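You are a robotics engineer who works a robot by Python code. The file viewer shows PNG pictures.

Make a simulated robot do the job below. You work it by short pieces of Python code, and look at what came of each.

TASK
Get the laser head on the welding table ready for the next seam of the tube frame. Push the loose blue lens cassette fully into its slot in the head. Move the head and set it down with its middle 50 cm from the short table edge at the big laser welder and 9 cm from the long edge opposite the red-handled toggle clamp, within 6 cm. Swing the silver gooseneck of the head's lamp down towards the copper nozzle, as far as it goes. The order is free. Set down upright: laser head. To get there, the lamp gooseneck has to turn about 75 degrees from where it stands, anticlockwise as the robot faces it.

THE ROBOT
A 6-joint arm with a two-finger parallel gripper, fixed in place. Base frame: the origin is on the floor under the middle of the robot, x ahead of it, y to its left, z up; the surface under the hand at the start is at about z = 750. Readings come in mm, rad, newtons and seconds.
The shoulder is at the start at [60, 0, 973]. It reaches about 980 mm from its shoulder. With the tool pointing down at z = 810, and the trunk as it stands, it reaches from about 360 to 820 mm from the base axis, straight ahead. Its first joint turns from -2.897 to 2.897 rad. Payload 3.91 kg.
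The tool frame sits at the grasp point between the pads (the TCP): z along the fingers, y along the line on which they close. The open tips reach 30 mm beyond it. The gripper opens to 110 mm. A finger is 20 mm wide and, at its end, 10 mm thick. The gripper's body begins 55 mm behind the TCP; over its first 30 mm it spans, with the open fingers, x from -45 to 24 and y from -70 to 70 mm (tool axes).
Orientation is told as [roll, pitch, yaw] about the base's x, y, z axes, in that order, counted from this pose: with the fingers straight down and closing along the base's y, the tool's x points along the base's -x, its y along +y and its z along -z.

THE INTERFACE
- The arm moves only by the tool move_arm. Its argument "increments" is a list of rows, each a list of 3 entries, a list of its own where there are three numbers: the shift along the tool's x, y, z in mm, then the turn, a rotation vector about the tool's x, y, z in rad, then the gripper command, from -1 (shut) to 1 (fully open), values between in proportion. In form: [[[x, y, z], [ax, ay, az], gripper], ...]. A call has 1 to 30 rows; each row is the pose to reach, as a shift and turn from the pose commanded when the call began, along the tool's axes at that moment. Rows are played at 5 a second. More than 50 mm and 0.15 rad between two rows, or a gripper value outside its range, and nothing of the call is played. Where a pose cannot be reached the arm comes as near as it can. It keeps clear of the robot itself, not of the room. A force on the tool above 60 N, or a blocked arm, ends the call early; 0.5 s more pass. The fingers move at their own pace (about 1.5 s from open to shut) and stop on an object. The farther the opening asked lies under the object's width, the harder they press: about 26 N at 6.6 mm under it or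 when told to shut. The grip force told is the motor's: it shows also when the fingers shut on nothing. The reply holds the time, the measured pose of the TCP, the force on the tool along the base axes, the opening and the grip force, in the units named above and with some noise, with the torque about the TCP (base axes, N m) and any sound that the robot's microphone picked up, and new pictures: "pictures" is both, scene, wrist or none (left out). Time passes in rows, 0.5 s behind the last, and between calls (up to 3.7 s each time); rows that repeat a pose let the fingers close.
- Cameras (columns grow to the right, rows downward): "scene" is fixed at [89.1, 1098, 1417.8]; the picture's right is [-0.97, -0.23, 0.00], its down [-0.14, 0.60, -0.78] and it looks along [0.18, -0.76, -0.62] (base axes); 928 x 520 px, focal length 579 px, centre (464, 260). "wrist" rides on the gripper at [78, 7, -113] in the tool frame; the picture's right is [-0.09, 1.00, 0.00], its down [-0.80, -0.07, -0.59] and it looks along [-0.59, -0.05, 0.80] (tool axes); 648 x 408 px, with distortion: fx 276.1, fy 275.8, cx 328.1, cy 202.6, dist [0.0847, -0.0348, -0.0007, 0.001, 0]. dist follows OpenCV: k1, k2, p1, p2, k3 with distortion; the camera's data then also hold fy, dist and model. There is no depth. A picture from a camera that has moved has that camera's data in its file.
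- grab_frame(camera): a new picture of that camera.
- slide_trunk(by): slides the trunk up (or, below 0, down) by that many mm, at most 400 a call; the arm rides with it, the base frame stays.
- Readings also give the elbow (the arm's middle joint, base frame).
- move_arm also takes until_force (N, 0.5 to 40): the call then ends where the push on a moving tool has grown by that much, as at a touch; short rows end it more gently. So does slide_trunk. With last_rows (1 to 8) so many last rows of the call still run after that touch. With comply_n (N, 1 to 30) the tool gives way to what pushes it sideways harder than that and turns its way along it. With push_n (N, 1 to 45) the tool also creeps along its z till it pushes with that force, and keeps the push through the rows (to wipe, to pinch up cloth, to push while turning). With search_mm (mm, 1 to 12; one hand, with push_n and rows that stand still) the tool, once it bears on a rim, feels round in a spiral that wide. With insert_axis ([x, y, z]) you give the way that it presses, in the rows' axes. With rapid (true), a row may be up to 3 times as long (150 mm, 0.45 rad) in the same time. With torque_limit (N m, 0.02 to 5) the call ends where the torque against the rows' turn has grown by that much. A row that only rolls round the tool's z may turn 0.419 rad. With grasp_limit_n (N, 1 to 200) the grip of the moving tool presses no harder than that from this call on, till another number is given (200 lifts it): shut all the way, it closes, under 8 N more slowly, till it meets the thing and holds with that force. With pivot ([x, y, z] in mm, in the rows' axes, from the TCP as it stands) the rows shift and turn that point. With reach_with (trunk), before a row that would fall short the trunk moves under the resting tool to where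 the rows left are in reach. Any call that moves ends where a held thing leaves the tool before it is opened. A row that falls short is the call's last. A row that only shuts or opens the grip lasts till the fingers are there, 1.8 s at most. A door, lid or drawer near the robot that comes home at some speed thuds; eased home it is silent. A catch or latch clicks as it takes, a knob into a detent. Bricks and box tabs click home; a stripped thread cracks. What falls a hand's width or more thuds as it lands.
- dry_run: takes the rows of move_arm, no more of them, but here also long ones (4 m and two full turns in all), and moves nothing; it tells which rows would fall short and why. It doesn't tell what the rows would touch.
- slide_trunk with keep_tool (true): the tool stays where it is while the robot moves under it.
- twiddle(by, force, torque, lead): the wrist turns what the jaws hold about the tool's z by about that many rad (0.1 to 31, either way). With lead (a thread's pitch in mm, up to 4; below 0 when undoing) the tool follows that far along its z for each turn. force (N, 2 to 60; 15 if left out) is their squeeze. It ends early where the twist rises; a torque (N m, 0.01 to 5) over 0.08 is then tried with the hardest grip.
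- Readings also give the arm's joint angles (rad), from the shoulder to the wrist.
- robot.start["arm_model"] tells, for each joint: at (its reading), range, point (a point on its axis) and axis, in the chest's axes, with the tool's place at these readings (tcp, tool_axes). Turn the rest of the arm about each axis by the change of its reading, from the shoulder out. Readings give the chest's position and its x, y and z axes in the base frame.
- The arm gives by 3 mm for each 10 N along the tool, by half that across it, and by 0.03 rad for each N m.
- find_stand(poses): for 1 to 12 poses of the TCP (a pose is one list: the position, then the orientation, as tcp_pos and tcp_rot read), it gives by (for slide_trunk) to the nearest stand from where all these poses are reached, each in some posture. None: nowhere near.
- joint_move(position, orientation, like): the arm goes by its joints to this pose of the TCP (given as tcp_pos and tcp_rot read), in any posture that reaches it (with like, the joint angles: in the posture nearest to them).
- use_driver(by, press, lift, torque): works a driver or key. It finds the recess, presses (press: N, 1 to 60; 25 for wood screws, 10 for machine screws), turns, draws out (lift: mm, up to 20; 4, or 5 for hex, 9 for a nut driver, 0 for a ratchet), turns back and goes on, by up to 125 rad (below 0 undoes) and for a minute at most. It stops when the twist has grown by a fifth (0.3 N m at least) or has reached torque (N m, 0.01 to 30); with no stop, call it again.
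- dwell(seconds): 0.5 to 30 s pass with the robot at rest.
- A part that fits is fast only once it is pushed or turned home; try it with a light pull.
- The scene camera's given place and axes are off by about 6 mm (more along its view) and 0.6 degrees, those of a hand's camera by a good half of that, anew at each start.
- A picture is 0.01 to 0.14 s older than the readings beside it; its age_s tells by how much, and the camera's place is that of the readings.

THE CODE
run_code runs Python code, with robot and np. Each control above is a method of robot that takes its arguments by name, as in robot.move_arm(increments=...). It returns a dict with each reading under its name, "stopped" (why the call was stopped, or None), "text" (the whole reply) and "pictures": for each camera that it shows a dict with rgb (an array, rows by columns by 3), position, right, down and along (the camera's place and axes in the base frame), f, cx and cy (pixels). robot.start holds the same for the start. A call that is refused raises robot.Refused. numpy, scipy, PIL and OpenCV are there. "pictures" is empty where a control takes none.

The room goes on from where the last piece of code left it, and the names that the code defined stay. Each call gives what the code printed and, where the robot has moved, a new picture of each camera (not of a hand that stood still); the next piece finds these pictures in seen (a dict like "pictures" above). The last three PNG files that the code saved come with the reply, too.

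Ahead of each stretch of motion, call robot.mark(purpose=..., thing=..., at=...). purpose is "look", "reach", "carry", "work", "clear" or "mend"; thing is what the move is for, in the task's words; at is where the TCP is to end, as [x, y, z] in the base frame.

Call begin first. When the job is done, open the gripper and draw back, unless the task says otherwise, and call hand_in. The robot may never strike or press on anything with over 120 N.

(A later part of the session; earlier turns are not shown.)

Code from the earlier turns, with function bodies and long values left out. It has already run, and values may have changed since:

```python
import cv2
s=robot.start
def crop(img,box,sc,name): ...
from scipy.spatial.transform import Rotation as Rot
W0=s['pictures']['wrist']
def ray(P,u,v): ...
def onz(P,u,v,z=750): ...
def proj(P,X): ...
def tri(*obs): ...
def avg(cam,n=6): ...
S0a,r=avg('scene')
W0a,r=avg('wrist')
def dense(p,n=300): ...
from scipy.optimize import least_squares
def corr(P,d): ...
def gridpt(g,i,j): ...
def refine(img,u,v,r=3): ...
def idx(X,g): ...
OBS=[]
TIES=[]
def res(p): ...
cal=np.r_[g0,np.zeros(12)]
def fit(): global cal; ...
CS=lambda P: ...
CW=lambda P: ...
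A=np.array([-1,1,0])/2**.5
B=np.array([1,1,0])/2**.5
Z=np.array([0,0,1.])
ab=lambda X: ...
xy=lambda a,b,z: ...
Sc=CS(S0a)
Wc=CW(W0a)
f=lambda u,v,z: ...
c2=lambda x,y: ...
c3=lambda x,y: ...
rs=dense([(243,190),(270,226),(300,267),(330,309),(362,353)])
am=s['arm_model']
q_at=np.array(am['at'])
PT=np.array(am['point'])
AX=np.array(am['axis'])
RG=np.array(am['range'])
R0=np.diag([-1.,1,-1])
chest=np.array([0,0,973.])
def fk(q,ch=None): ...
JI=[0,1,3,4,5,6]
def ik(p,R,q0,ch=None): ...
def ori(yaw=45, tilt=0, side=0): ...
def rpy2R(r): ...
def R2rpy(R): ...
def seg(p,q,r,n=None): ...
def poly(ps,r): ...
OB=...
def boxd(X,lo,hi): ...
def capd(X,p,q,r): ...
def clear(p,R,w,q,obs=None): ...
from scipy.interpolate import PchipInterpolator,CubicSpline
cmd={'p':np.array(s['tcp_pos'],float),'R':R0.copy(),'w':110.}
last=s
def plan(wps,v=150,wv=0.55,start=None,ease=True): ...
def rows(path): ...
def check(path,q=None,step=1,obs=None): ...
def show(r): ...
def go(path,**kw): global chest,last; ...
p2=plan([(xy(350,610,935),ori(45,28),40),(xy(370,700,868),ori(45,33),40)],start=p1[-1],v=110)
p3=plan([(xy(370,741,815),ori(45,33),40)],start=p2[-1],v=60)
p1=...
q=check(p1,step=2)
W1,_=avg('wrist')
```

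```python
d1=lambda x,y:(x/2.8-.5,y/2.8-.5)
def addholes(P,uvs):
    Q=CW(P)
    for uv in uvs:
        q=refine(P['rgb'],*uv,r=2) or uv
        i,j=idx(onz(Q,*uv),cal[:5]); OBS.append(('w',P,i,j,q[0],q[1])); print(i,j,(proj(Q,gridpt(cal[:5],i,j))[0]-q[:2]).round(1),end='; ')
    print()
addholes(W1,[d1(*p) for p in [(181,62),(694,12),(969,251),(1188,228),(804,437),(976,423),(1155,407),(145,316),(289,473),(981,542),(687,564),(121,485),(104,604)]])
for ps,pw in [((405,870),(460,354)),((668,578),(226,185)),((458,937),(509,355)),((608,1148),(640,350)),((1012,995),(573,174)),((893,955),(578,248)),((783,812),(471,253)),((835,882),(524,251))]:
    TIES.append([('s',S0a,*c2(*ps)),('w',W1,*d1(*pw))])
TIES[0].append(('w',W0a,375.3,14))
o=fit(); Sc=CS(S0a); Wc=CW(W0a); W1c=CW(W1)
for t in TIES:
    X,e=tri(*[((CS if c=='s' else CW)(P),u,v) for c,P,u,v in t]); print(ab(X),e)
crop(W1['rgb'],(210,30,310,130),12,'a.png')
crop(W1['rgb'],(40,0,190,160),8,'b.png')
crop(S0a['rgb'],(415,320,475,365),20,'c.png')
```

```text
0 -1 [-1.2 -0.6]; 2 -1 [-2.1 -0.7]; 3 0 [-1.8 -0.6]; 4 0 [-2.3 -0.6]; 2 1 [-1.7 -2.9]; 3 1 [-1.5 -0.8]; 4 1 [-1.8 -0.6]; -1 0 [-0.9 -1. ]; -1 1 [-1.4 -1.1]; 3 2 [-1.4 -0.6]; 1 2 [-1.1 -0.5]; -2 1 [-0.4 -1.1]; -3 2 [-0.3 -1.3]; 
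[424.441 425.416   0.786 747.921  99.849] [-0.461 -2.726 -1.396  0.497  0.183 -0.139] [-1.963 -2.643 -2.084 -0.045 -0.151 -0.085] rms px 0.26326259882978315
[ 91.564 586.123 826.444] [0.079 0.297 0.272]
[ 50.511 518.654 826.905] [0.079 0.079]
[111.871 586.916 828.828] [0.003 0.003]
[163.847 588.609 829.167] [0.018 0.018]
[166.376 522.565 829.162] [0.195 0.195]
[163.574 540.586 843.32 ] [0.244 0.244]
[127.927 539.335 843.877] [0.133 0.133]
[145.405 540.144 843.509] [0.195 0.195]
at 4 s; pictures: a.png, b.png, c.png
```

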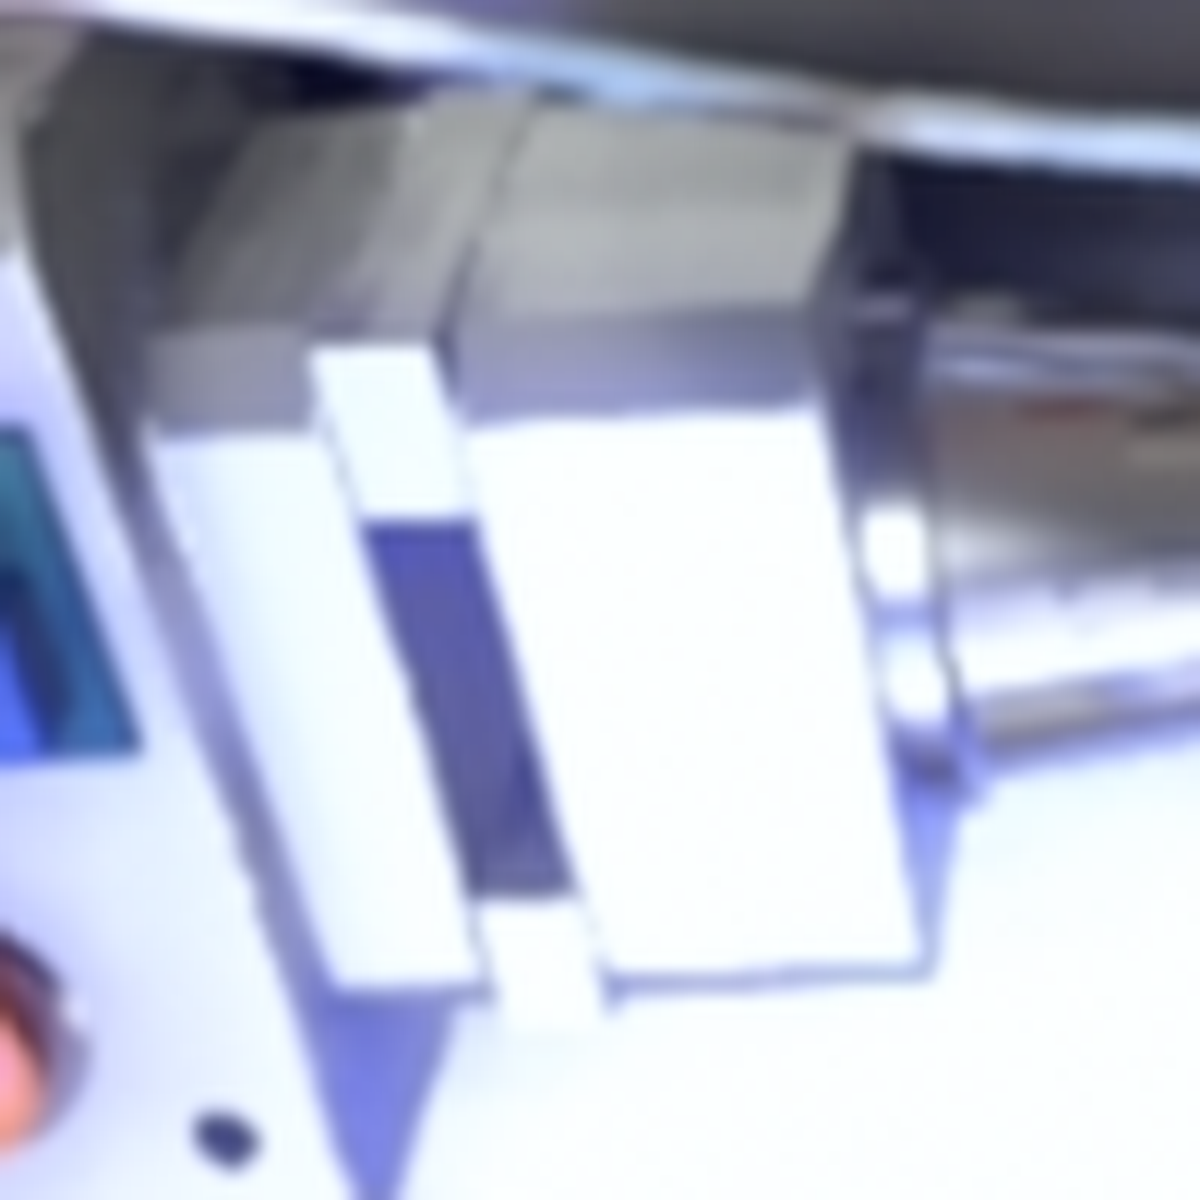

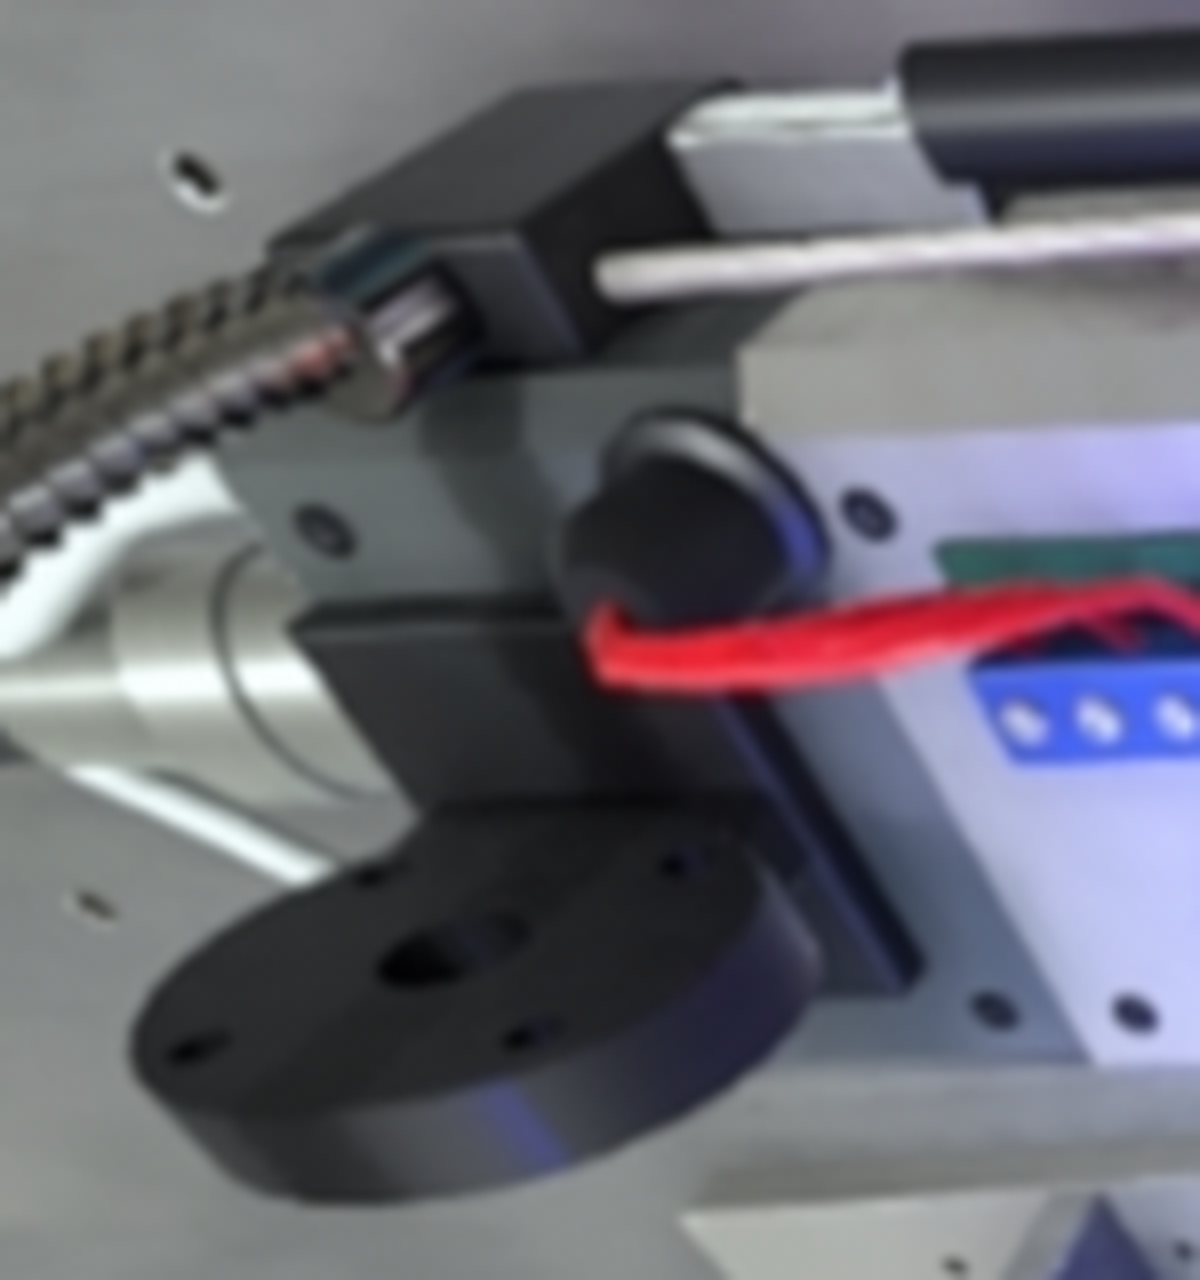

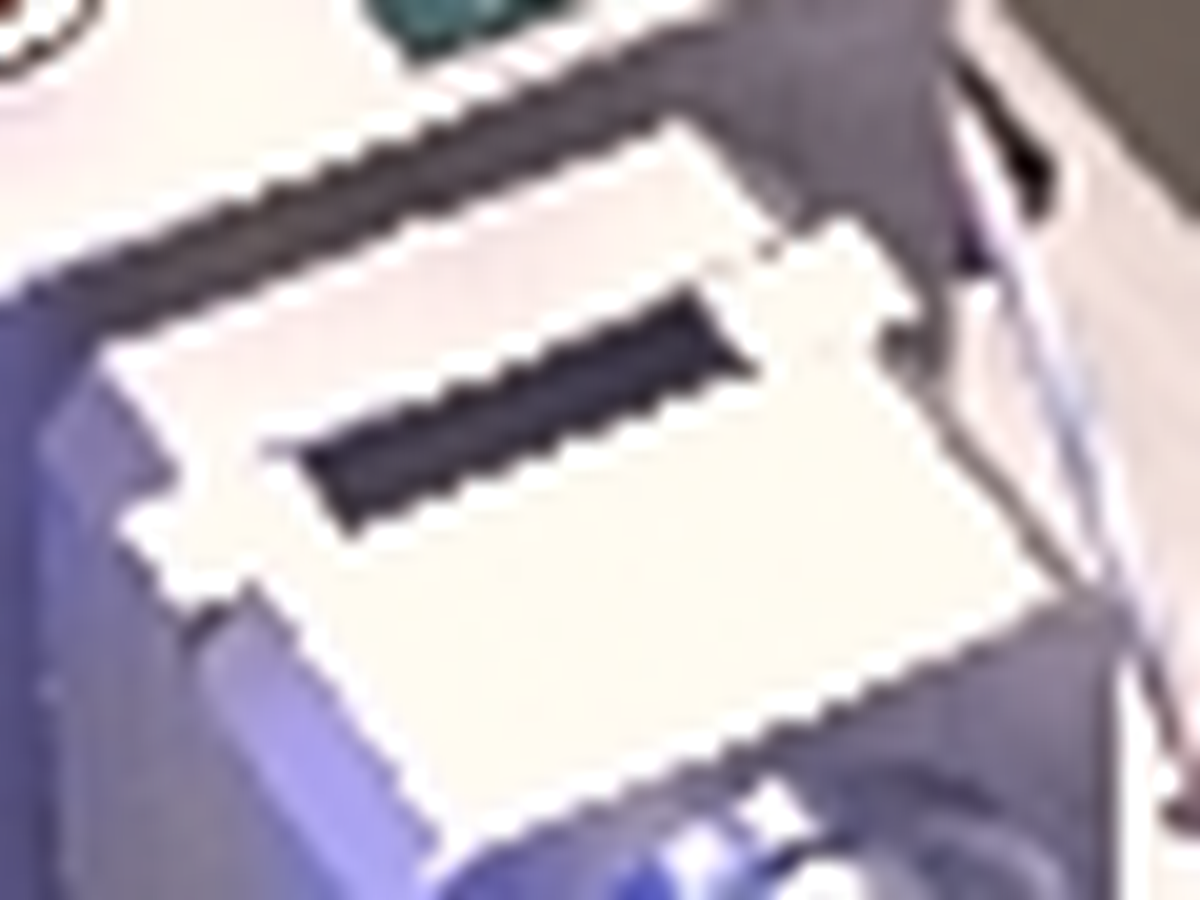

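```python
def cr(x0,y0,k): return lambda x,y:(x0+x/k-.5,y0+y/k-.5)
e1=cr(210,30,12); e2=cr(40,0,8); e3=cr(415,320,20)
slot_obs=[((295,447),(472,897)),((695,282),(362,521)),((762,372),(474,519)),((352,540),(577,895))]
for ps,pw in slot_obs+[((100,350),(335,985)),((675,120),(150,436)),((1062,592),(815,405)),((455,850),(922,962))]:
    X,e=tri((Sc,*e3(*ps)),(W1c,*e1(*pw))); print(ab(X),e)
X,e=tri((Sc,*c3(938,1180)),(W1c,*d1(1143,188))); print('tip',ab(X),e)
def onb(P,u,v,b):
    o,d=ray(P,u,v); return o+d*(b-o@B)/(d@B)
def ona(P,u,v,a):
    o,d=ray(P,u,v); return o+d*(a-o@A)/(d@A)
print('disc face',[ab(onb(W1c,*e2(*p),546)).round(1) for p in [(455,950),(195,1047),(530,1035),(680,862),(375,875),(130,1045),(480,1075)]])
print('disc centre scene',ab(onb(Sc,*c2(480,490),559)))
for z in (815,820,825): print('block',[ab(onz(W1c,*e2(*p),z)).round(1) for p in [(268,243),(520,232),(580,352),(425,298)]])
print('block low',[ab(onb(W1c,*e2(*p),492)).round(1) for p in [(520,88),(735,80)]])
gs2=dense([(434.5,272),(433,250),(430,228),(424,204),(411,174),(399,155)])
for w in [e2(250,350),e2(150,400),e2(20,470),(20,80),(2,92)]:
    e=np.array([tri((Sc,*q),(W1c,*w))[1][0] for q in gs2]); i=e.argmin(); print(w,gs2[i],ab(tri((Sc,*gs2[i]),(W1c,*w))[0]),e[i],ab(onb(W1c,*w,502)))
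print('post bottom',ab(tri((Sc,377,389),(W1c,*d1(932,572)))[0]))
p2=plan([(xy(345,595,935),ori(45,27),40),(xy(372,675,878),ori(45,33),40)],v=120)
q=check(p2,step=2)
def camat(p,R):
    Rt=rpy2R(s['tcp_rot']); Q=dict(Wc); M=R@Rt.T
    Q['position']=p+M@(Wc['position']-s['tcp_pos'])
    for k in ('right','down','along'): Q[k]=M@Wc[k]
    return Q
print(proj(camat(*p2[-1][:2]),[xy(370,750,810),xy(370,750,748)]))
```

```text
[190.526 572.627 818.298] [0.012 0.012]
[191.505 539.65  818.25 ] [0.259 0.259]
[201.076 540.086 817.89 ] [0.175 0.175]
[200.024 573.402 817.775] [0.149 0.149]
[175.194 580.06  818.62 ] [0.176 0.176]
[176.268 532.122 817.869] [0.545 0.545]
[231.455 533.386 818.57 ] [0.052 0.052]
[230.199 582.091 818.777] [0.12 0.12]
tip [366.401 562.651 789.006] [0.611 0.611]
disc face [array([ 71.4, 546. , 874.5]), array([ 51.9, 546. , 890.9]), array([ 89.5, 546. , 893.3]), array([ 89. , 546. , 858.1]), array([ 51.8, 546. , 855.9]), array([ 43.9, 546. , 889.5]), array([ 87.9, 546. , 900.4])]
disc centre scene [ 70.191 559.    874.929]
block [array([ 56.8, 493.2, 815. ]), array([ 85. , 494.4, 815. ]), array([ 83.5, 506.5, 815. ]), array([ 70. , 499.8, 815. ])]
block [array([ 60.7, 492. , 820. ]), array([ 88.4, 493.2, 820. ]), array([ 86.9, 505. , 820. ]), array([ 73.7, 498.5, 820. ])]
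block [array([ 64.7, 490.8, 825. ]), array([ 91.9, 491.9, 825. ]), array([ 90.4, 503.6, 825. ]), array([ 77.5, 497.2, 825. ])]
block low [array([ 60.4, 492. , 764.1]), array([ 90.9, 492. , 770.2])]
(70.75, 43.25) [434.204 266.198] [ 69.621 495.533 842.955] 0.06503409948876018 [ 50.515 502.    819.741]
(58.25, 49.5) [433.729 258.737] [ 67.998 495.079 856.878] 0.011910674933311697 [ 47.269 502.    833.298]
(42.0, 58.25) [432.964 249.629] [ 65.974 494.833 873.685] 0.08100612211895741 [ 44.217 502.    850.97 ]
(20, 80) [431.2   235.199] [ 67.234 497.658 903.346] 0.06915567215487523 [ 54.603 502.    891.817]
(2, 92) [429.66  226.192] [ 64.666 498.288 918.667] 0.11837204968524995 [ 53.911 502.    909.463]
post bottom [272.329 687.428 871.245]
0 [ 283.  527. 1007.] 40 [-1.42  0.41  1.58 -0.16  0.97  0.72] err0 {'goose': ('body', 116), 'lamp': ('body', 79), 'frame': ('body', 122)}
2 [306. 546. 984.] 40 [-1.46  0.47  1.57 -0.26  0.87  0.81] err0 {'goose': ('body', 131), 'lamp': ('body', 81), 'frame': ('body', 107)}
4 [331. 573. 955.] 40 [-1.48  0.56  1.53 -0.38  0.76  0.94] err0 {'goose': ('body', 150), 'lamp': ('body', 92), 'frame': ('body', 85)}
6 [350. 604. 927.] 40 [-1.49  0.65  1.46 -0.49  0.7   1.03] err0 {'goose': ('body', 165), 'lamp': ('body', 105), 'frame': ('body', 60)}
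8 [364. 640. 900.] 40 [-1.48  0.76  1.36 -0.57  0.66  1.08] err0 {'goose': ('body', 181), 'lamp': ('body', 115), 'frame': ('body', 35)}
10 [371. 671. 880.] 40 [-1.46  0.85  1.26 -0.59  0.66  1.08] err0 {'goose': ('fore', 183), 'lamp': ('body', 125), 'frame': ('body', 23)}
11 [372. 675. 878.] 40 [-1.46  0.86  1.24 -0.59  0.66  1.08] err0 {'goose': ('fore', 181), 'lamp': ('body', 127), 'frame': ('body', 22)}
[[330.828 156.772]
 [327.525  96.679]]
at 4 s; pictures: none, as the robot has not moved
```

```python
OB['goose']=np.array(poly([(75,497,820),(69,495,850),(65,498,918),(60,510,975),(59,525,1014),(58,553,1071),(65,589,1116),(73,613,1127),(98,632,1119),(119,636,1091)],7))
r=go(p2)
W2,_=avg('wrist'); S2,_=avg('scene')
crop(W2['rgb'],(260,70,400,210),8,'a.png')
crop(S2['rgb'],(300,260,600,520),4,'b.png')
```

```text
t 7.4 stop None ab [373.6 678.4 877.4] cmd [372. 675. 878.] rot [0.001, -0.575, 0.779] F [-0.2  0.4 -0.1] M [-0.01 -0.04  0.02] w 41.8 0.0 chest 972.2
    joints allow a turn about the tool's z of: [1.92, -4.014]
at 7 s; pictures: scene, wrist, a.png, b.png
```

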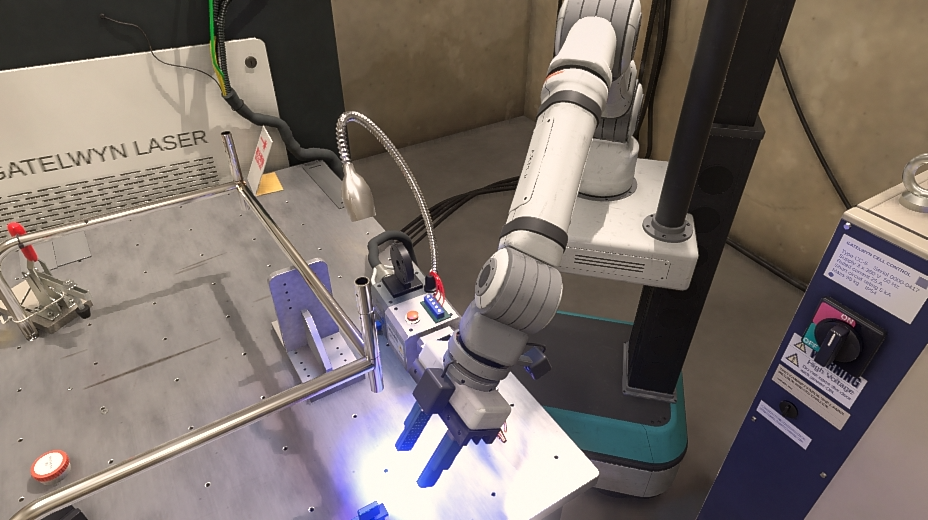

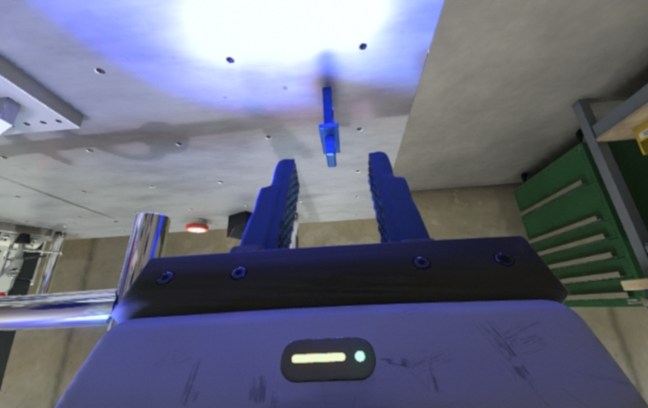

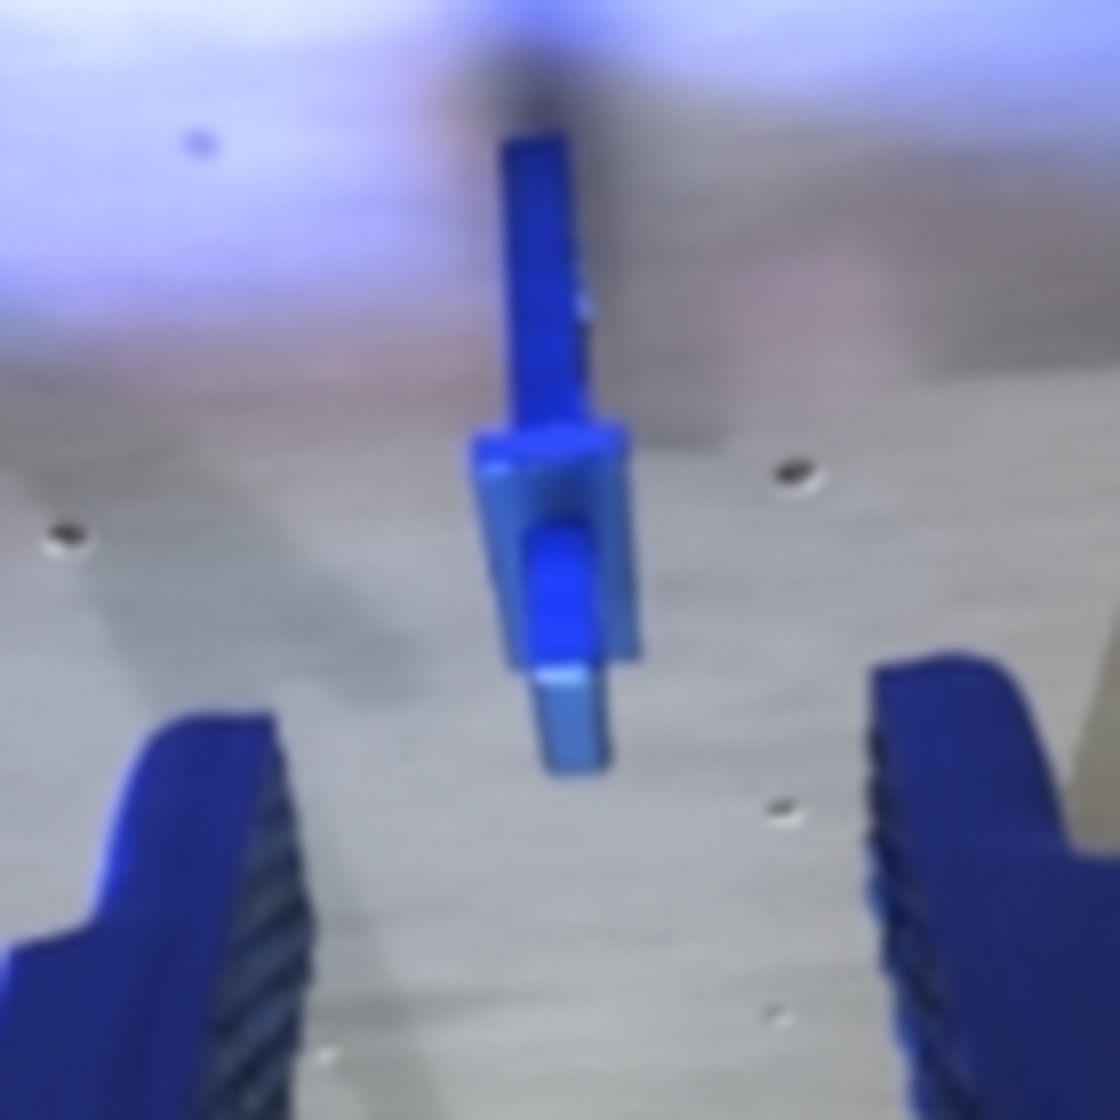

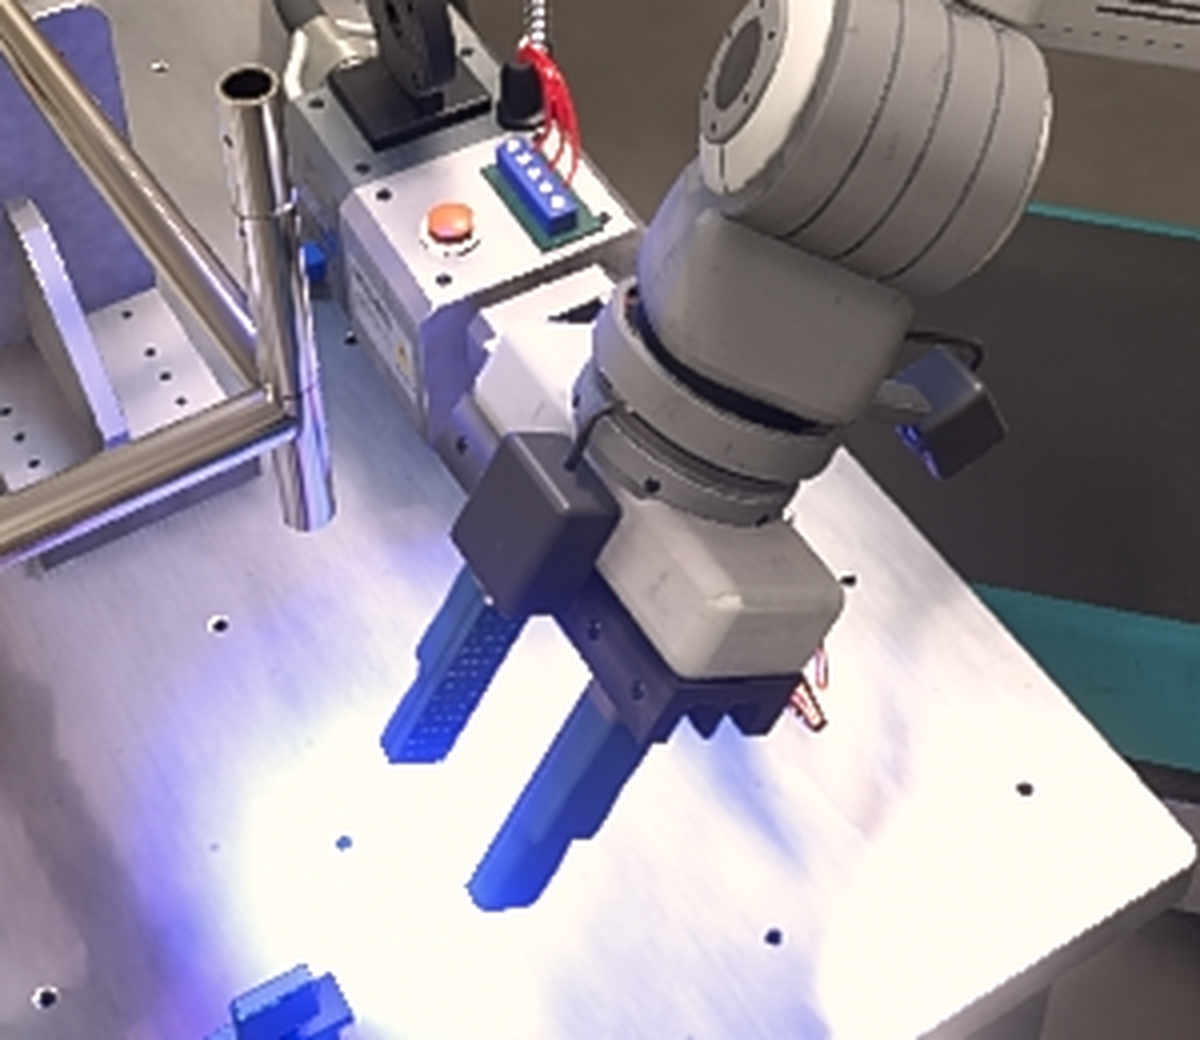

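```python
print(ab(fk(last['joint angles'])[0]),R2rpy(fk(last['joint angles'])[1]))
addholes(W2,[(100,70.5),(230,59.5),(363,45.5),(268,136.5),(358.7,128.5),(178,143.5),(357.3,170.5),(90,150)])
o=fit(); Sc=CS(S0a); Wc=CW(W0a); W1c=CW(W1); W2c=CW(W2)
print(o.fun[2*50:2*len(OBS)].reshape(-1,2).T*.5)
k1=cr(260,70,8); k2=cr(335,480,14)
for n,ps,pw in [('tab -a far',(322,425),(547,775)),('tab -a near',(580,290),(531,672)),('tab +a near',(614,350),(603,668)),('tab +a far',(350,497),(612,771)),('cap -a near',(668,322),(475,466)),('cap +a near',(742,466),(630,452))]:
    X,e=tri((Sc,*k2(*ps)),(W2c,*k1(*pw))); print(n,ab(X),e)
print('foot',[ab(onz(W2c,*k1(*p),cal[3])) for p in [(501,141),(568,134)]])
for z in (792,796): print('cap',[ab(onz(W2c,*k1(*p),z)) for p in [(475,466),(630,452),(642,660),(508,672)]])
Rt=rpy2R(last['tcp_rot']); pt=np.array(last['tcp_pos'])
print('tips pred',proj(W2c,[pt+Rt@[10,-20.9,30],pt+Rt@[10,20.9,30],pt+Rt@[-10,-20.9,30],pt+Rt@[-10,20.9,30]]),'nominal',proj(W2,[pt+Rt@[10,-20.9,30],pt+Rt@[10,20.9,30]]),'seen',k1(274,712),k1(871,666),k1(316,925),k1(868,890))
print('tips pred scene',(proj(Sc,[pt+Rt@[10,-20.9,30],pt+Rt@[10,20.9,30],pt+Rt@[-10,-20.9,30],pt+Rt@[-10,20.9,30]])+.5-[300,260])*4)
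print('post',ab(tri((Sc,377,388),(W2c,152,216))[0]))
```

```text
[373.081 676.573 877.167] [ 0.002 -0.574  0.78 ]
2 1 [ 1.4 -1.2]; 3 1 [ 2.  -1.3]; 4 1 [ 2.1 -1.8]; 3 2 [ 1.1 -0.5]; 4 2 [ 1.6 -0.8]; 2 2 [ 0.8 -0.3]; 4 3 [ 1.1 -0.2]; 1 2 [0.3 0.4]; 
[424.819 423.295   0.782 749.108  99.728] [-3.662 -4.352  0.273  0.495  0.377  0.035] [-2.612 -1.846 -2.443 -0.062 -0.387  0.061] rms px 0.2850198401801125
[[ 0.26  -0.024 -0.036 -0.375 -0.371 -0.076 -0.279  0.135 -0.472 -0.241 -0.049  0.348  0.16   0.249  0.489  0.068 -0.026  0.312 -0.108  0.061 -0.444]
 [ 0.189  0.186  0.175  0.119 -2.153 -0.199 -0.026 -0.123 -0.29  -0.008  0.2   -0.2   -0.439  0.01  -0.139 -0.612  0.146 -0.238  0.35   0.113  1.164]]
tab -a far [363.971 761.211 812.922] [0.169 0.169]
tab -a near [364.321 739.205 812.95 ] [0.244 0.244]
tab +a near [371.172 739.11  813.53 ] [0.209 0.209]
tab +a far [370.885 761.72  812.975] [0.088 0.088]
cap -a near [360.153 731.087 794.018] [0.052 0.052]
cap +a near [375.181 731.3   794.262] [0.487 0.487]
foot [array([363.947, 736.663, 749.108]), array([371.234, 736.66 , 749.108])]
cap [array([359.851, 733.917, 792.   ]), array([375.579, 734.007, 792.   ]), array([374.978, 774.085, 792.   ]), array([359.052, 774.15 , 792.   ])]
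cap [array([360.354, 728.396, 796.   ]), array([375.622, 728.484, 796.   ]), array([375.038, 767.388, 796.   ]), array([359.579, 767.451, 796.   ])]
tips pred [[300.598 158.805]
 [372.648 152.808]
 [305.46  187.354]
 [372.448 182.253]] nominal [[293.74  155.135]
 [366.815 149.195]] seen (293.75, 158.5) (368.375, 152.75) (299.0, 185.125) (368.0, 180.75)
tips pred scene [[447.845 772.245]
 [519.445 887.45 ]
 [391.907 776.939]
 [462.54  894.922]]
post [269.429 687.101 874.813]
at 7 s; pictures: none, as the robot has not moved
```

```python
OBS=[ob for k,ob in enumerate(OBS) if k not in (54,70)]
Rt0=rpy2R(s['tcp_rot']); HE_p=Rt0.T@(W0['position']-s['tcp_pos']); HE_R=Rt0.T@np.c_[W0['right'],W0['down'],W0['along']]
U,_,Vt=np.linalg.svd(HE_R); HE_R=U@Vt
def toolof(P):
    Rc=np.c_[P['right'],P['down'],P['along']]; U,_,Vt=np.linalg.svd(Rc); R=U@Vt@HE_R.T; return P['position']-R@HE_p,R
WP=[W0a,W1,W2]
TC=dict(W0a); TC['position']=HE_p; TC['right'],TC['down'],TC['along']=HE_R.T
# fingertip corners in the wrist picture: (sign x, sign y, width, u, v)
FT=[(1,-1,41.8,*k1(274,712)),(1,1,41.8,*k1(871,666)),(-1,-1,41.8,*k1(316,925)),(-1,1,41.8,*k1(868,890)),(1,-1,109.8,236.3,162.8),(-1,-1,109.8,244.8,189.5),(-1,1,109.8,426.3,175.3)]
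SF=[(W2,1,-1,41.8,*cr(300,260,4)(445,762)),(W2,-1,-1,41.8,*cr(300,260,4)(392,765))]
def unpack(p): return p[:5],p[5:11],p[11:17],p[17:20],{id(P):p[20+6*k:26+6*k] for k,P in enumerate(WP)}
def truetool(P,p=None):
    d=unpack(cal if p is None else p)[4].get(id(P),np.zeros(6)); t,R=toolof(P); return t+d[:3],Rot.from_rotvec(d[3:]).as_matrix()@R
def camfrom(t,R,p=None):
    Q=corr(TC,(cal if p is None else p)[11:17]); Q['position']=t+R@Q['position']
    for k in ('right','down','along'): Q[k]=R@Q[k]
    return Q
def CW(P,p=None):
    Q=camfrom(*truetool(P,p),p); Q['rgb']=P['rgb']; return Q
def res(p):
    g,ds,dw,ff,dp=unpack(p); out=[]; C={id(P):CW(P,p) for P in WP}; SS=corr(S0a,ds); C[id(S0a)]=SS
    for c,P,i,j,u,v in OBS: out+=list((proj(C[id(P)],gridpt(g,i,j))[0]-[u,v])/0.3)
    for t in TIES:
        X,_=tri(*[(C[id(P)],u,v) for c,P,u,v in t])
        for c,P,u,v in t: out+=list((proj(C[id(P)],X)[0]-[u,v])/0.4)
    T=corr(TC,dw)
    for sx,sy,w,u,v in FT: out+=list((proj(T,[sx*(10+ff[0]),sy*(w/2+ff[1]),30+ff[2]])[0]-[u,v])/0.6)
    for P,sx,sy,w,u,v in SF:
        t,R=truetool(P,p); out+=list((proj(SS,t+R@[sx*(10+ff[0]),sy*(w/2+ff[1]),30+ff[2]])[0]-[u,v])/1.0)
    out+=list(ds[:3]/[4,4,7])+list(ds[3:]/0.007)+list(dw[:3]/2.5)+list(dw[3:]/0.004)+[(g[3]-750)/3,(g[4]-100)/0.1]+list(ff/1.0)
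    for d in dp.values(): out+=list(d[:3]/1.2)+list(d[3:]/0.003)
    return np.array(out)
cal=np.r_[cal[:17],np.zeros(3)]
def fit():
    global cal,Sc
    cal=np.r_[cal,np.zeros(20+6*len(WP)-len(cal))]
    xs=np.r_[1,1,.01,1,1,[1,1,1,.01,.01,.01]*2,1,1,1,[1,1,1,.01,.01,.01]*len(WP)]
    o=least_squares(res,cal,loss='soft_l1',x_scale=xs,max_nfev=25); cal=o.x; k=np.array([1,1,1,57.3,57.3,57.3]); g,ds,dw,ff,dp=unpack(cal)
    print(g,ds*k,dw*k,ff,'rms',np.sqrt(np.mean(o.fun[:2*len(OBS)]**2))*.3)
    for d in dp.values(): print('  pose err',ab(d[:3]),ab(d[3:])*57.3)
    Sc=CS(S0a); return o
o=fit(); W1c=CW(W1); W2c=CW(W2); t2,R2=truetool(W2); t2m,R2m=toolof(W2)
print(ab(t2m),R2rpy(R2m))
tomeas=lambda X,P:toolof(P)[0]+toolof(P)[1]@truetool(P)[1].T@(X-truetool(P)[0])
TAB=[]
for n,ps,pw in [('tab -a far',(322,425),(547,775)),('tab -a near',(580,290),(531,672)),('tab +a near',(614,350),(603,668)),('tab +a far',(350,497),(612,771)),('cap -a near',(668,322),(475,466)),('cap +a near',(742,466),(630,452))]:
    X,e=tri((Sc,*k2(*ps)),(W2c,*k1(*pw))); TAB.append(X); print(n,ab(X),e,ab(tomeas(X,W2)))
print('foot',[ab(onz(W2c,*k1(*p),cal[3])) for p in [(501,141),(568,134)]])
print('cap',[ab(onz(W2c,*k1(*p),TAB[4][2])) for p in [(475,466),(630,452),(642,660),(508,672)]])
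SLOT=np.array([tri((Sc,*e3(*ps)),(W1c,*e1(*pw)))[0] for ps,pw in slot_obs]); print([ab(x) for x in SLOT],ab(SLOT.mean(0)))
print('post',ab(tri((Sc,377,388),(W2c,152,216))[0]))
```

```text
[424.353 423.22    0.785 749.203  99.964] [-0.774 -4.984 -1.88   0.494  0.253 -0.077] [-2.184 -2.076 -4.186 -0.068 -0.278 -0.056] [-0.682  0.647  0.149] rms 0.15510630571399212
  pose err [-0.278 -0.028  0.527] [ 0.071 -0.074 -0.016]
  pose err [-0.504  0.173 -0.272] [ 0.047  0.06  -0.004]
  pose err [ 1.074 -0.188 -0.362] [-0.119 -0.073  0.013]
[371.287 675.243 877.712] [ 0.001 -0.572  0.78 ]
tab -a far [365.712 760.097 813.025] [0.033 0.033] [364.701 760.15  813.202]
tab -a near [365.992 738.02  813.021] [0.028 0.028] [364.986 738.073 813.245]
tab +a near [372.857 737.898 813.59 ] [0.43 0.43] [371.85  737.953 813.823]
tab +a far [372.641 760.581 813.066] [0.294 0.294] [371.629 760.635 813.252]
cap -a near [361.771 729.891 794.056] [0.138 0.138] [360.791 729.903 794.291]
cap +a near [376.827 730.047 794.276] [0.682 0.682] [375.846 730.064 794.53 ]
foot [array([365.656, 735.274, 749.203]), array([372.949, 735.232, 749.203])]
cap [array([361.897, 729.774, 794.056]), array([377.417, 729.767, 794.056]), array([376.93 , 769.449, 794.056]), array([361.206, 769.623, 794.056])]
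[array([189.433, 571.333, 819.796]), array([190.488, 538.345, 819.777]), array([200.063, 538.798, 819.415]), array([198.935, 572.125, 819.272])] [194.73  555.15  819.565]
post [270.667 686.177 875.047]
at 7 s; pictures: none, as the robot has not moved
```

```python
W2b,_=avg('wrist'); print(ab(W2b['position']),ab(W2['position']),W2b['along'],W2['along'])
g=lambda P:P['rgb'][60:180,305:355].astype(np.float32).mean(2)
sh=cv2.phaseCorrelate(g(W2),g(W2b))[0]; print(sh)
YAW=45.9
Gp=xy(368.3,738.5,828.2); GR=ori(YAW,30)
p3=plan([(xy(368.6,718,858),ori(YAW,30.5),26),(Gp,GR,22)],v=70)
q=check(p3,step=2)
if np.hypot(*sh)<1.5:
    robot.mark(purpose='reach',thing='blue lens cassette',at=Gp.tolist())
    r=go(p3)
    W3,_=avg('wrist'); S3,_=avg('scene')
    crop(W3['rgb'],(260,50,400,210),7,'a.png')
    crop(S3['rgb'],(320,420,460,520),8,'b.png')
```

```text
[379.363 548.644 929.5  ] [379.363 548.644 929.5  ] [ 0.7    0.62  -0.353] [ 0.7    0.62  -0.353]
(0.016845750539719262, -0.020488703655047402)
0 [372. 678. 877.] 39 [-1.45  0.87  1.23 -0.58  0.66  1.06] err0 {'goose': ('fore', 179), 'lamp': ('body', 127), 'frame': ('body', 22)}
2 [370. 697. 871.] 32 [-1.43  0.92  1.14 -0.51  0.69  0.97] err0 {'goose': ('fore', 165), 'lamp': ('fore', 124), 'frame': ('body', 19)}
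4 [369. 719. 857.] 25 [-1.41  0.99  1.04 -0.45  0.72  0.89] err0 {'goose': ('fore', 152), 'lamp': ('fore', 109), 'frame': ('body', 18)}
6 [368. 734. 838.] 22 [-1.39  1.05  0.96 -0.43  0.73  0.86] err0 {'goose': ('fore0', 143), 'lamp': ('fore', 99), 'frame': ('body', 16)}
8 [368. 738. 828.] 22 [-1.39  1.08  0.93 -0.43  0.73  0.85] err0 {'goose': ('fore0', 139), 'lamp': ('fore', 96), 'frame': ('body', 16)}
t 9.6 stop None ab [368.  740.1 827.5] cmd [368.3 738.5 828.2] rot [-0.002, -0.527, 0.801] F [ 0.6 -0.   0.1] M [-0.01 -0.02  0.05] w 22.2 0.1 chest 972.2
    joints allow a turn about the tool's z of: [2.094, -3.84]
at 10 s; pictures: scene, wrist, a.png, b.png
```

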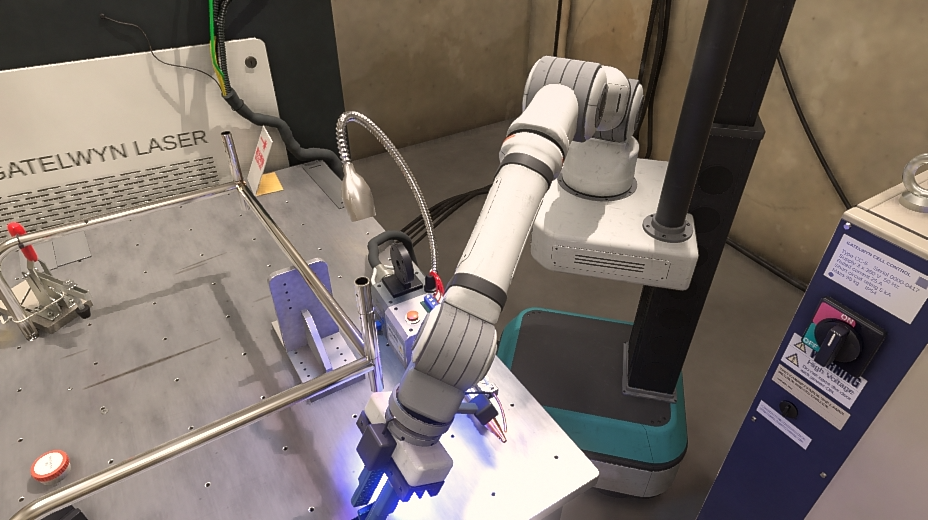

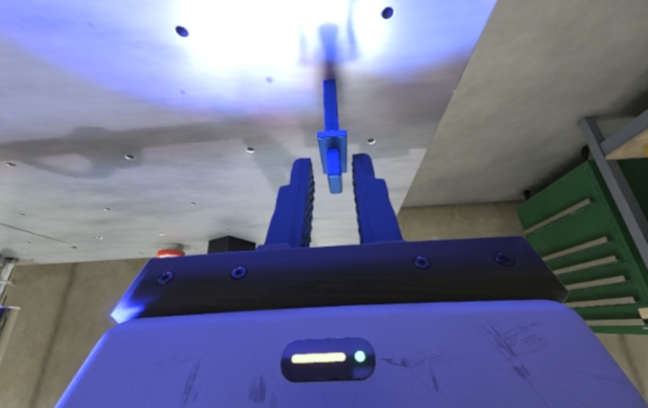

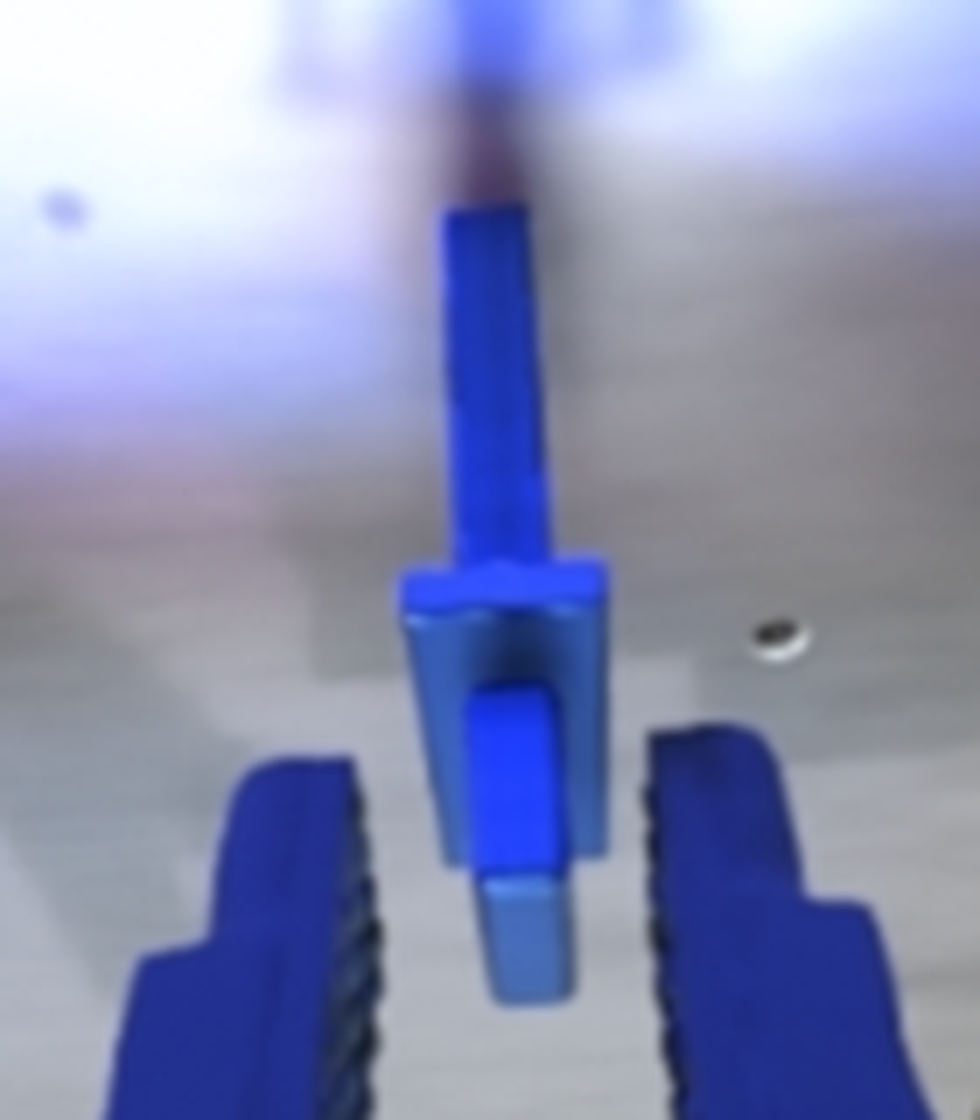

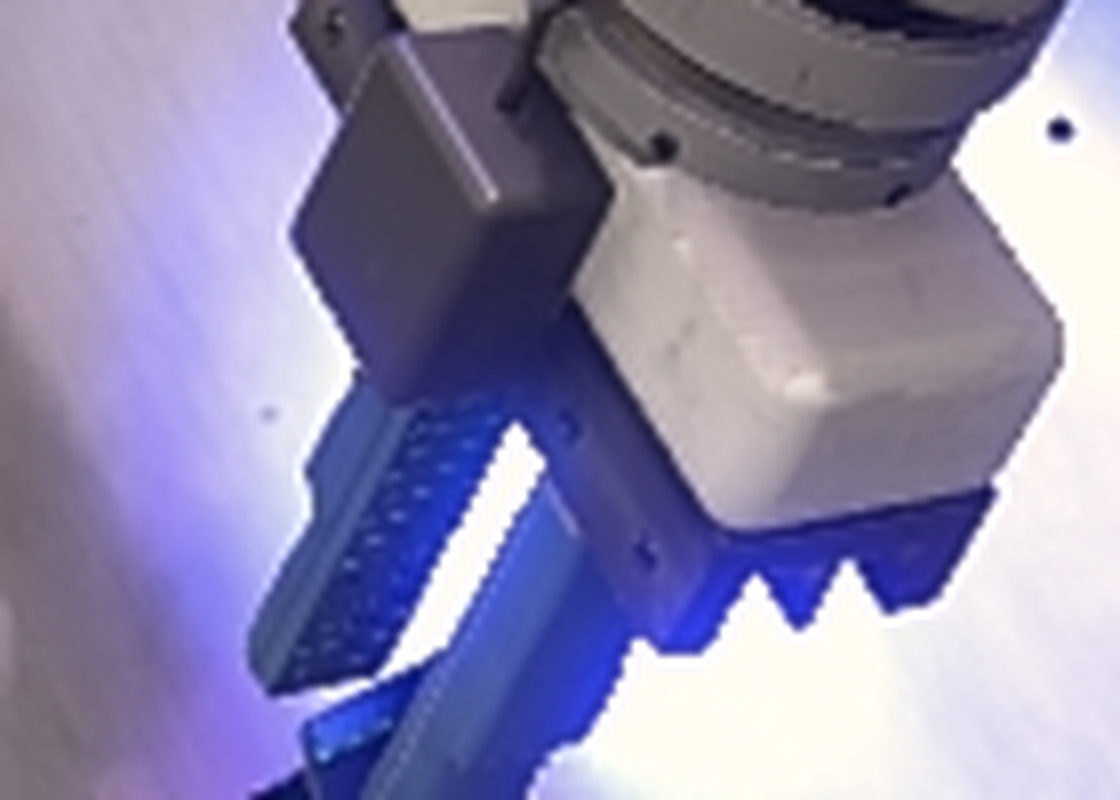

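```python
k3=cr(260,50,7); WP.append(W3)
addholes(W3,[(182,31),(387,12),(129,156),(250,149),(370.5,140),(10,163),(192,202.5)])
FT+=[(1,-1,22.2,*k3(353,757)),(1,1,22.2,*k3(648,733))]
for ps,pw,p3_ in [((322,425),(547,775),(495,1007)),((580,290),(531,672),(474,880)),((614,350),(603,668),(570,876)),((350,497),(612,771),(577,1003)),((668,322),(475,466),(402,617)),((742,466),(630,452),(609,603))]:
    TIES.append([('s',S0a,*k2(*ps)),('w',W2,*k1(*pw)),('w',W3,*k3(*p3_))])
SF+=[(W3,1,-1,22.2,*cr(320,420,8)(380,677)),(W3,-1,-1,22.2,*cr(320,420,8)(272,697))]
o=fit(); t3,R3=truetool(W3); W3c=CW(W3); print(ab(t3),R2rpy(R3),ab(toolof(W3)[0]))
TAB=np.array([tri(*[((CS if c=='s' else CW)(P),u,v) for c,P,u,v in t])[0] for t in TIES[-6:]])
for X in TAB: print(ab(X),R3.T@(X-t3))
print('tab centre in tool',R3.T@(TAB[:4].mean(0)-t3),'tip low corner',ab(t3+R3@[10,0,30]))
print('foot',[ab(onz(W3c,*k3(*p),cal[3])) for p in [(444,211),(527,204)]])
print('cap under',[ab(onb(W3c,*k3(*p),ab(TAB[4])[1])) for p in [(401,574),(607,559)]])
```

```text
Traceback (most recent call last):
  File "code14", line 3, in <module>
    addholes(W3,[(182,31),(387,12),(129,156),(250,149),(370.5,140),(10,163),(192,202.5)])
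    ~~~~~~~~^^^^^^^^^^^^^^^^^^^^^^^^^^^^^^^^^^^^^^^^^^^^^^^^^^^^^^^^^^^^^^^^^^^^^^^^^^^^^
  File "code8", line 4, in addholes
    Q=CW(P)
  File "code12", line 20, in CW
    Q=camfrom(*truetool(P,p),p); Q['rgb']=P['rgb']; return Q
               ~~~~~~~~^^^^^
  File "code12", line 14, in truetool
    d=unpack(cal if p is None else p)[4].get(id(P),np.zeros(6)); t,R=toolof(P); return t+d[:3],Rot.from_rotvec(d[3:]).as_matrix()@R
                                                                                       ~^~~~~~
ValueError: operands could not be broadcast together with shapes (3,) (0,)
at 10 s; pictures: none, as the robot has not moved
```

```python
cal=np.r_[cal,np.zeros(6)]
def addpic(P):
    global cal
    WP.append(P); cal=np.r_[cal,np.zeros(6)]
addholes(W3,[(182,31),(387,12),(129,156),(250,149),(370.5,140),(10,163),(192,202.5)])
FT+=[(1,-1,22.2,*k3(353,757)),(1,1,22.2,*k3(648,733))]
for ps,pw,p3_ in [((322,425),(547,775),(495,1007)),((580,290),(531,672),(474,880)),((614,350),(603,668),(570,876)),((350,497),(612,771),(577,1003)),((668,322),(475,466),(402,617)),((742,466),(630,452),(609,603))]:
    TIES.append([('s',S0a,*k2(*ps)),('w',W2,*k1(*pw)),('w',W3,*k3(*p3_))])
SF+=[(W3,1,-1,22.2,*cr(320,420,8)(380,677)),(W3,-1,-1,22.2,*cr(320,420,8)(272,697))]
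o=fit(); t3,R3=truetool(W3); W3c=CW(W3); print(ab(t3),R2rpy(R3),ab(toolof(W3)[0]))
TAB=np.array([tri(*[((CS if c=='s' else CW)(P),u,v) for c,P,u,v in t])[0] for t in TIES[-6:]])
for X in TAB: print(ab(X),R3.T@(X-t3))
print('tab centre in tool',R3.T@(TAB[:4].mean(0)-t3),'tip low corner',ab(t3+R3@[10,0,30]))
print('foot',[ab(onz(W3c,*k3(*p),cal[3])) for p in [(444,211),(527,204)]])
print('cap under',[ab(onb(W3c,*k3(*p),ab(TAB[4])[1])) for p in [(401,574),(607,559)]])
```

```text
3 1 [3.4 0.4]; 4 1 [ 2.3 -0.1]; 2 2 [ 0.4 -0.6]; 3 2 [ 0.7 -0.2]; 4 2 [ 0.7 -0.2]; 1 2 [ 0.2 -1.1]; 2 3 [ 0.2 -0.1]; 
[424.34  422.836   0.785 749.42   99.957] [-0.245 -5.155 -1.599  0.505  0.23  -0.076] [-2.085 -2.217 -4.457 -0.099 -0.322 -0.047] [-0.701  0.822  0.252] rms 0.19630763570367785
  pose err [-0.55  -0.167  0.544] [ 0.067 -0.048  0.022]
  pose err [-0.731  0.102 -0.287] [0.07  0.075 0.039]
  pose err [ 0.79  -0.2    0.164] [-0.032 -0.017  0.045]
  pose err [ 0.689  0.339 -0.605] [-0.135 -0.011 -0.206]
[367.88  737.757 827.654] [-0.003 -0.526  0.797] [367.19  737.418 828.258]
[365.71  759.73  813.626] [-11.931  -2.369  23.158]
[365.79  737.66  813.412] [ 7.258 -2.057 12.259]
[372.796 737.501 813.916] [ 7.071  4.95  11.767]
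[372.689 760.197 813.63 ] [-12.408   4.605  23.413]
[361.613 729.581 794.63 ] [23.72  -6.105 24.429]
[376.895 729.692 794.881] [23.342  9.174 24.318]
tab centre in tool [-2.503  1.282 17.649] tip low corner [367.877 744.178 796.69 ]
foot [array([365.719, 734.773, 749.42 ]), array([372.904, 734.816, 749.42 ])]
cap under [array([361.531, 729.581, 790.93 ]), array([377.276, 729.581, 791.042])]
at 10 s; pictures: none, as the robot has not moved
```

```python
G2=cmd['p']+cmd['R']@[0,1.1,0]+Z*0.4
r=go([(G2,GR,17),(G2,GR,12),(G2,GR,7),(G2,GR,0),(G2,GR,0)])
W4,_=avg('wrist'); S4,_=avg('scene')
print(ab(toolof(W4)[0]),R2rpy(toolof(W4)[1]))
crop(W4['rgb'],(260,50,400,210),7,'a.png')
```

```text
t 11.0 stop None ab [369.  738.6 827.1] cmd [369.4 738.5 828.6] rot [0.002, -0.525, 0.795] F [1.1 0.9 0.6] M [-0.    0.04  0.01] w 7.2 26.6 chest 972.2
    mean force: [0.12, 0.19, 0.14]
    joints allow a turn about the tool's z of: [2.094, -3.84]
[368.423 736.632 827.45 ] [ 0.002 -0.522  0.796]
at 11 s; pictures: scene, wrist, a.png
```

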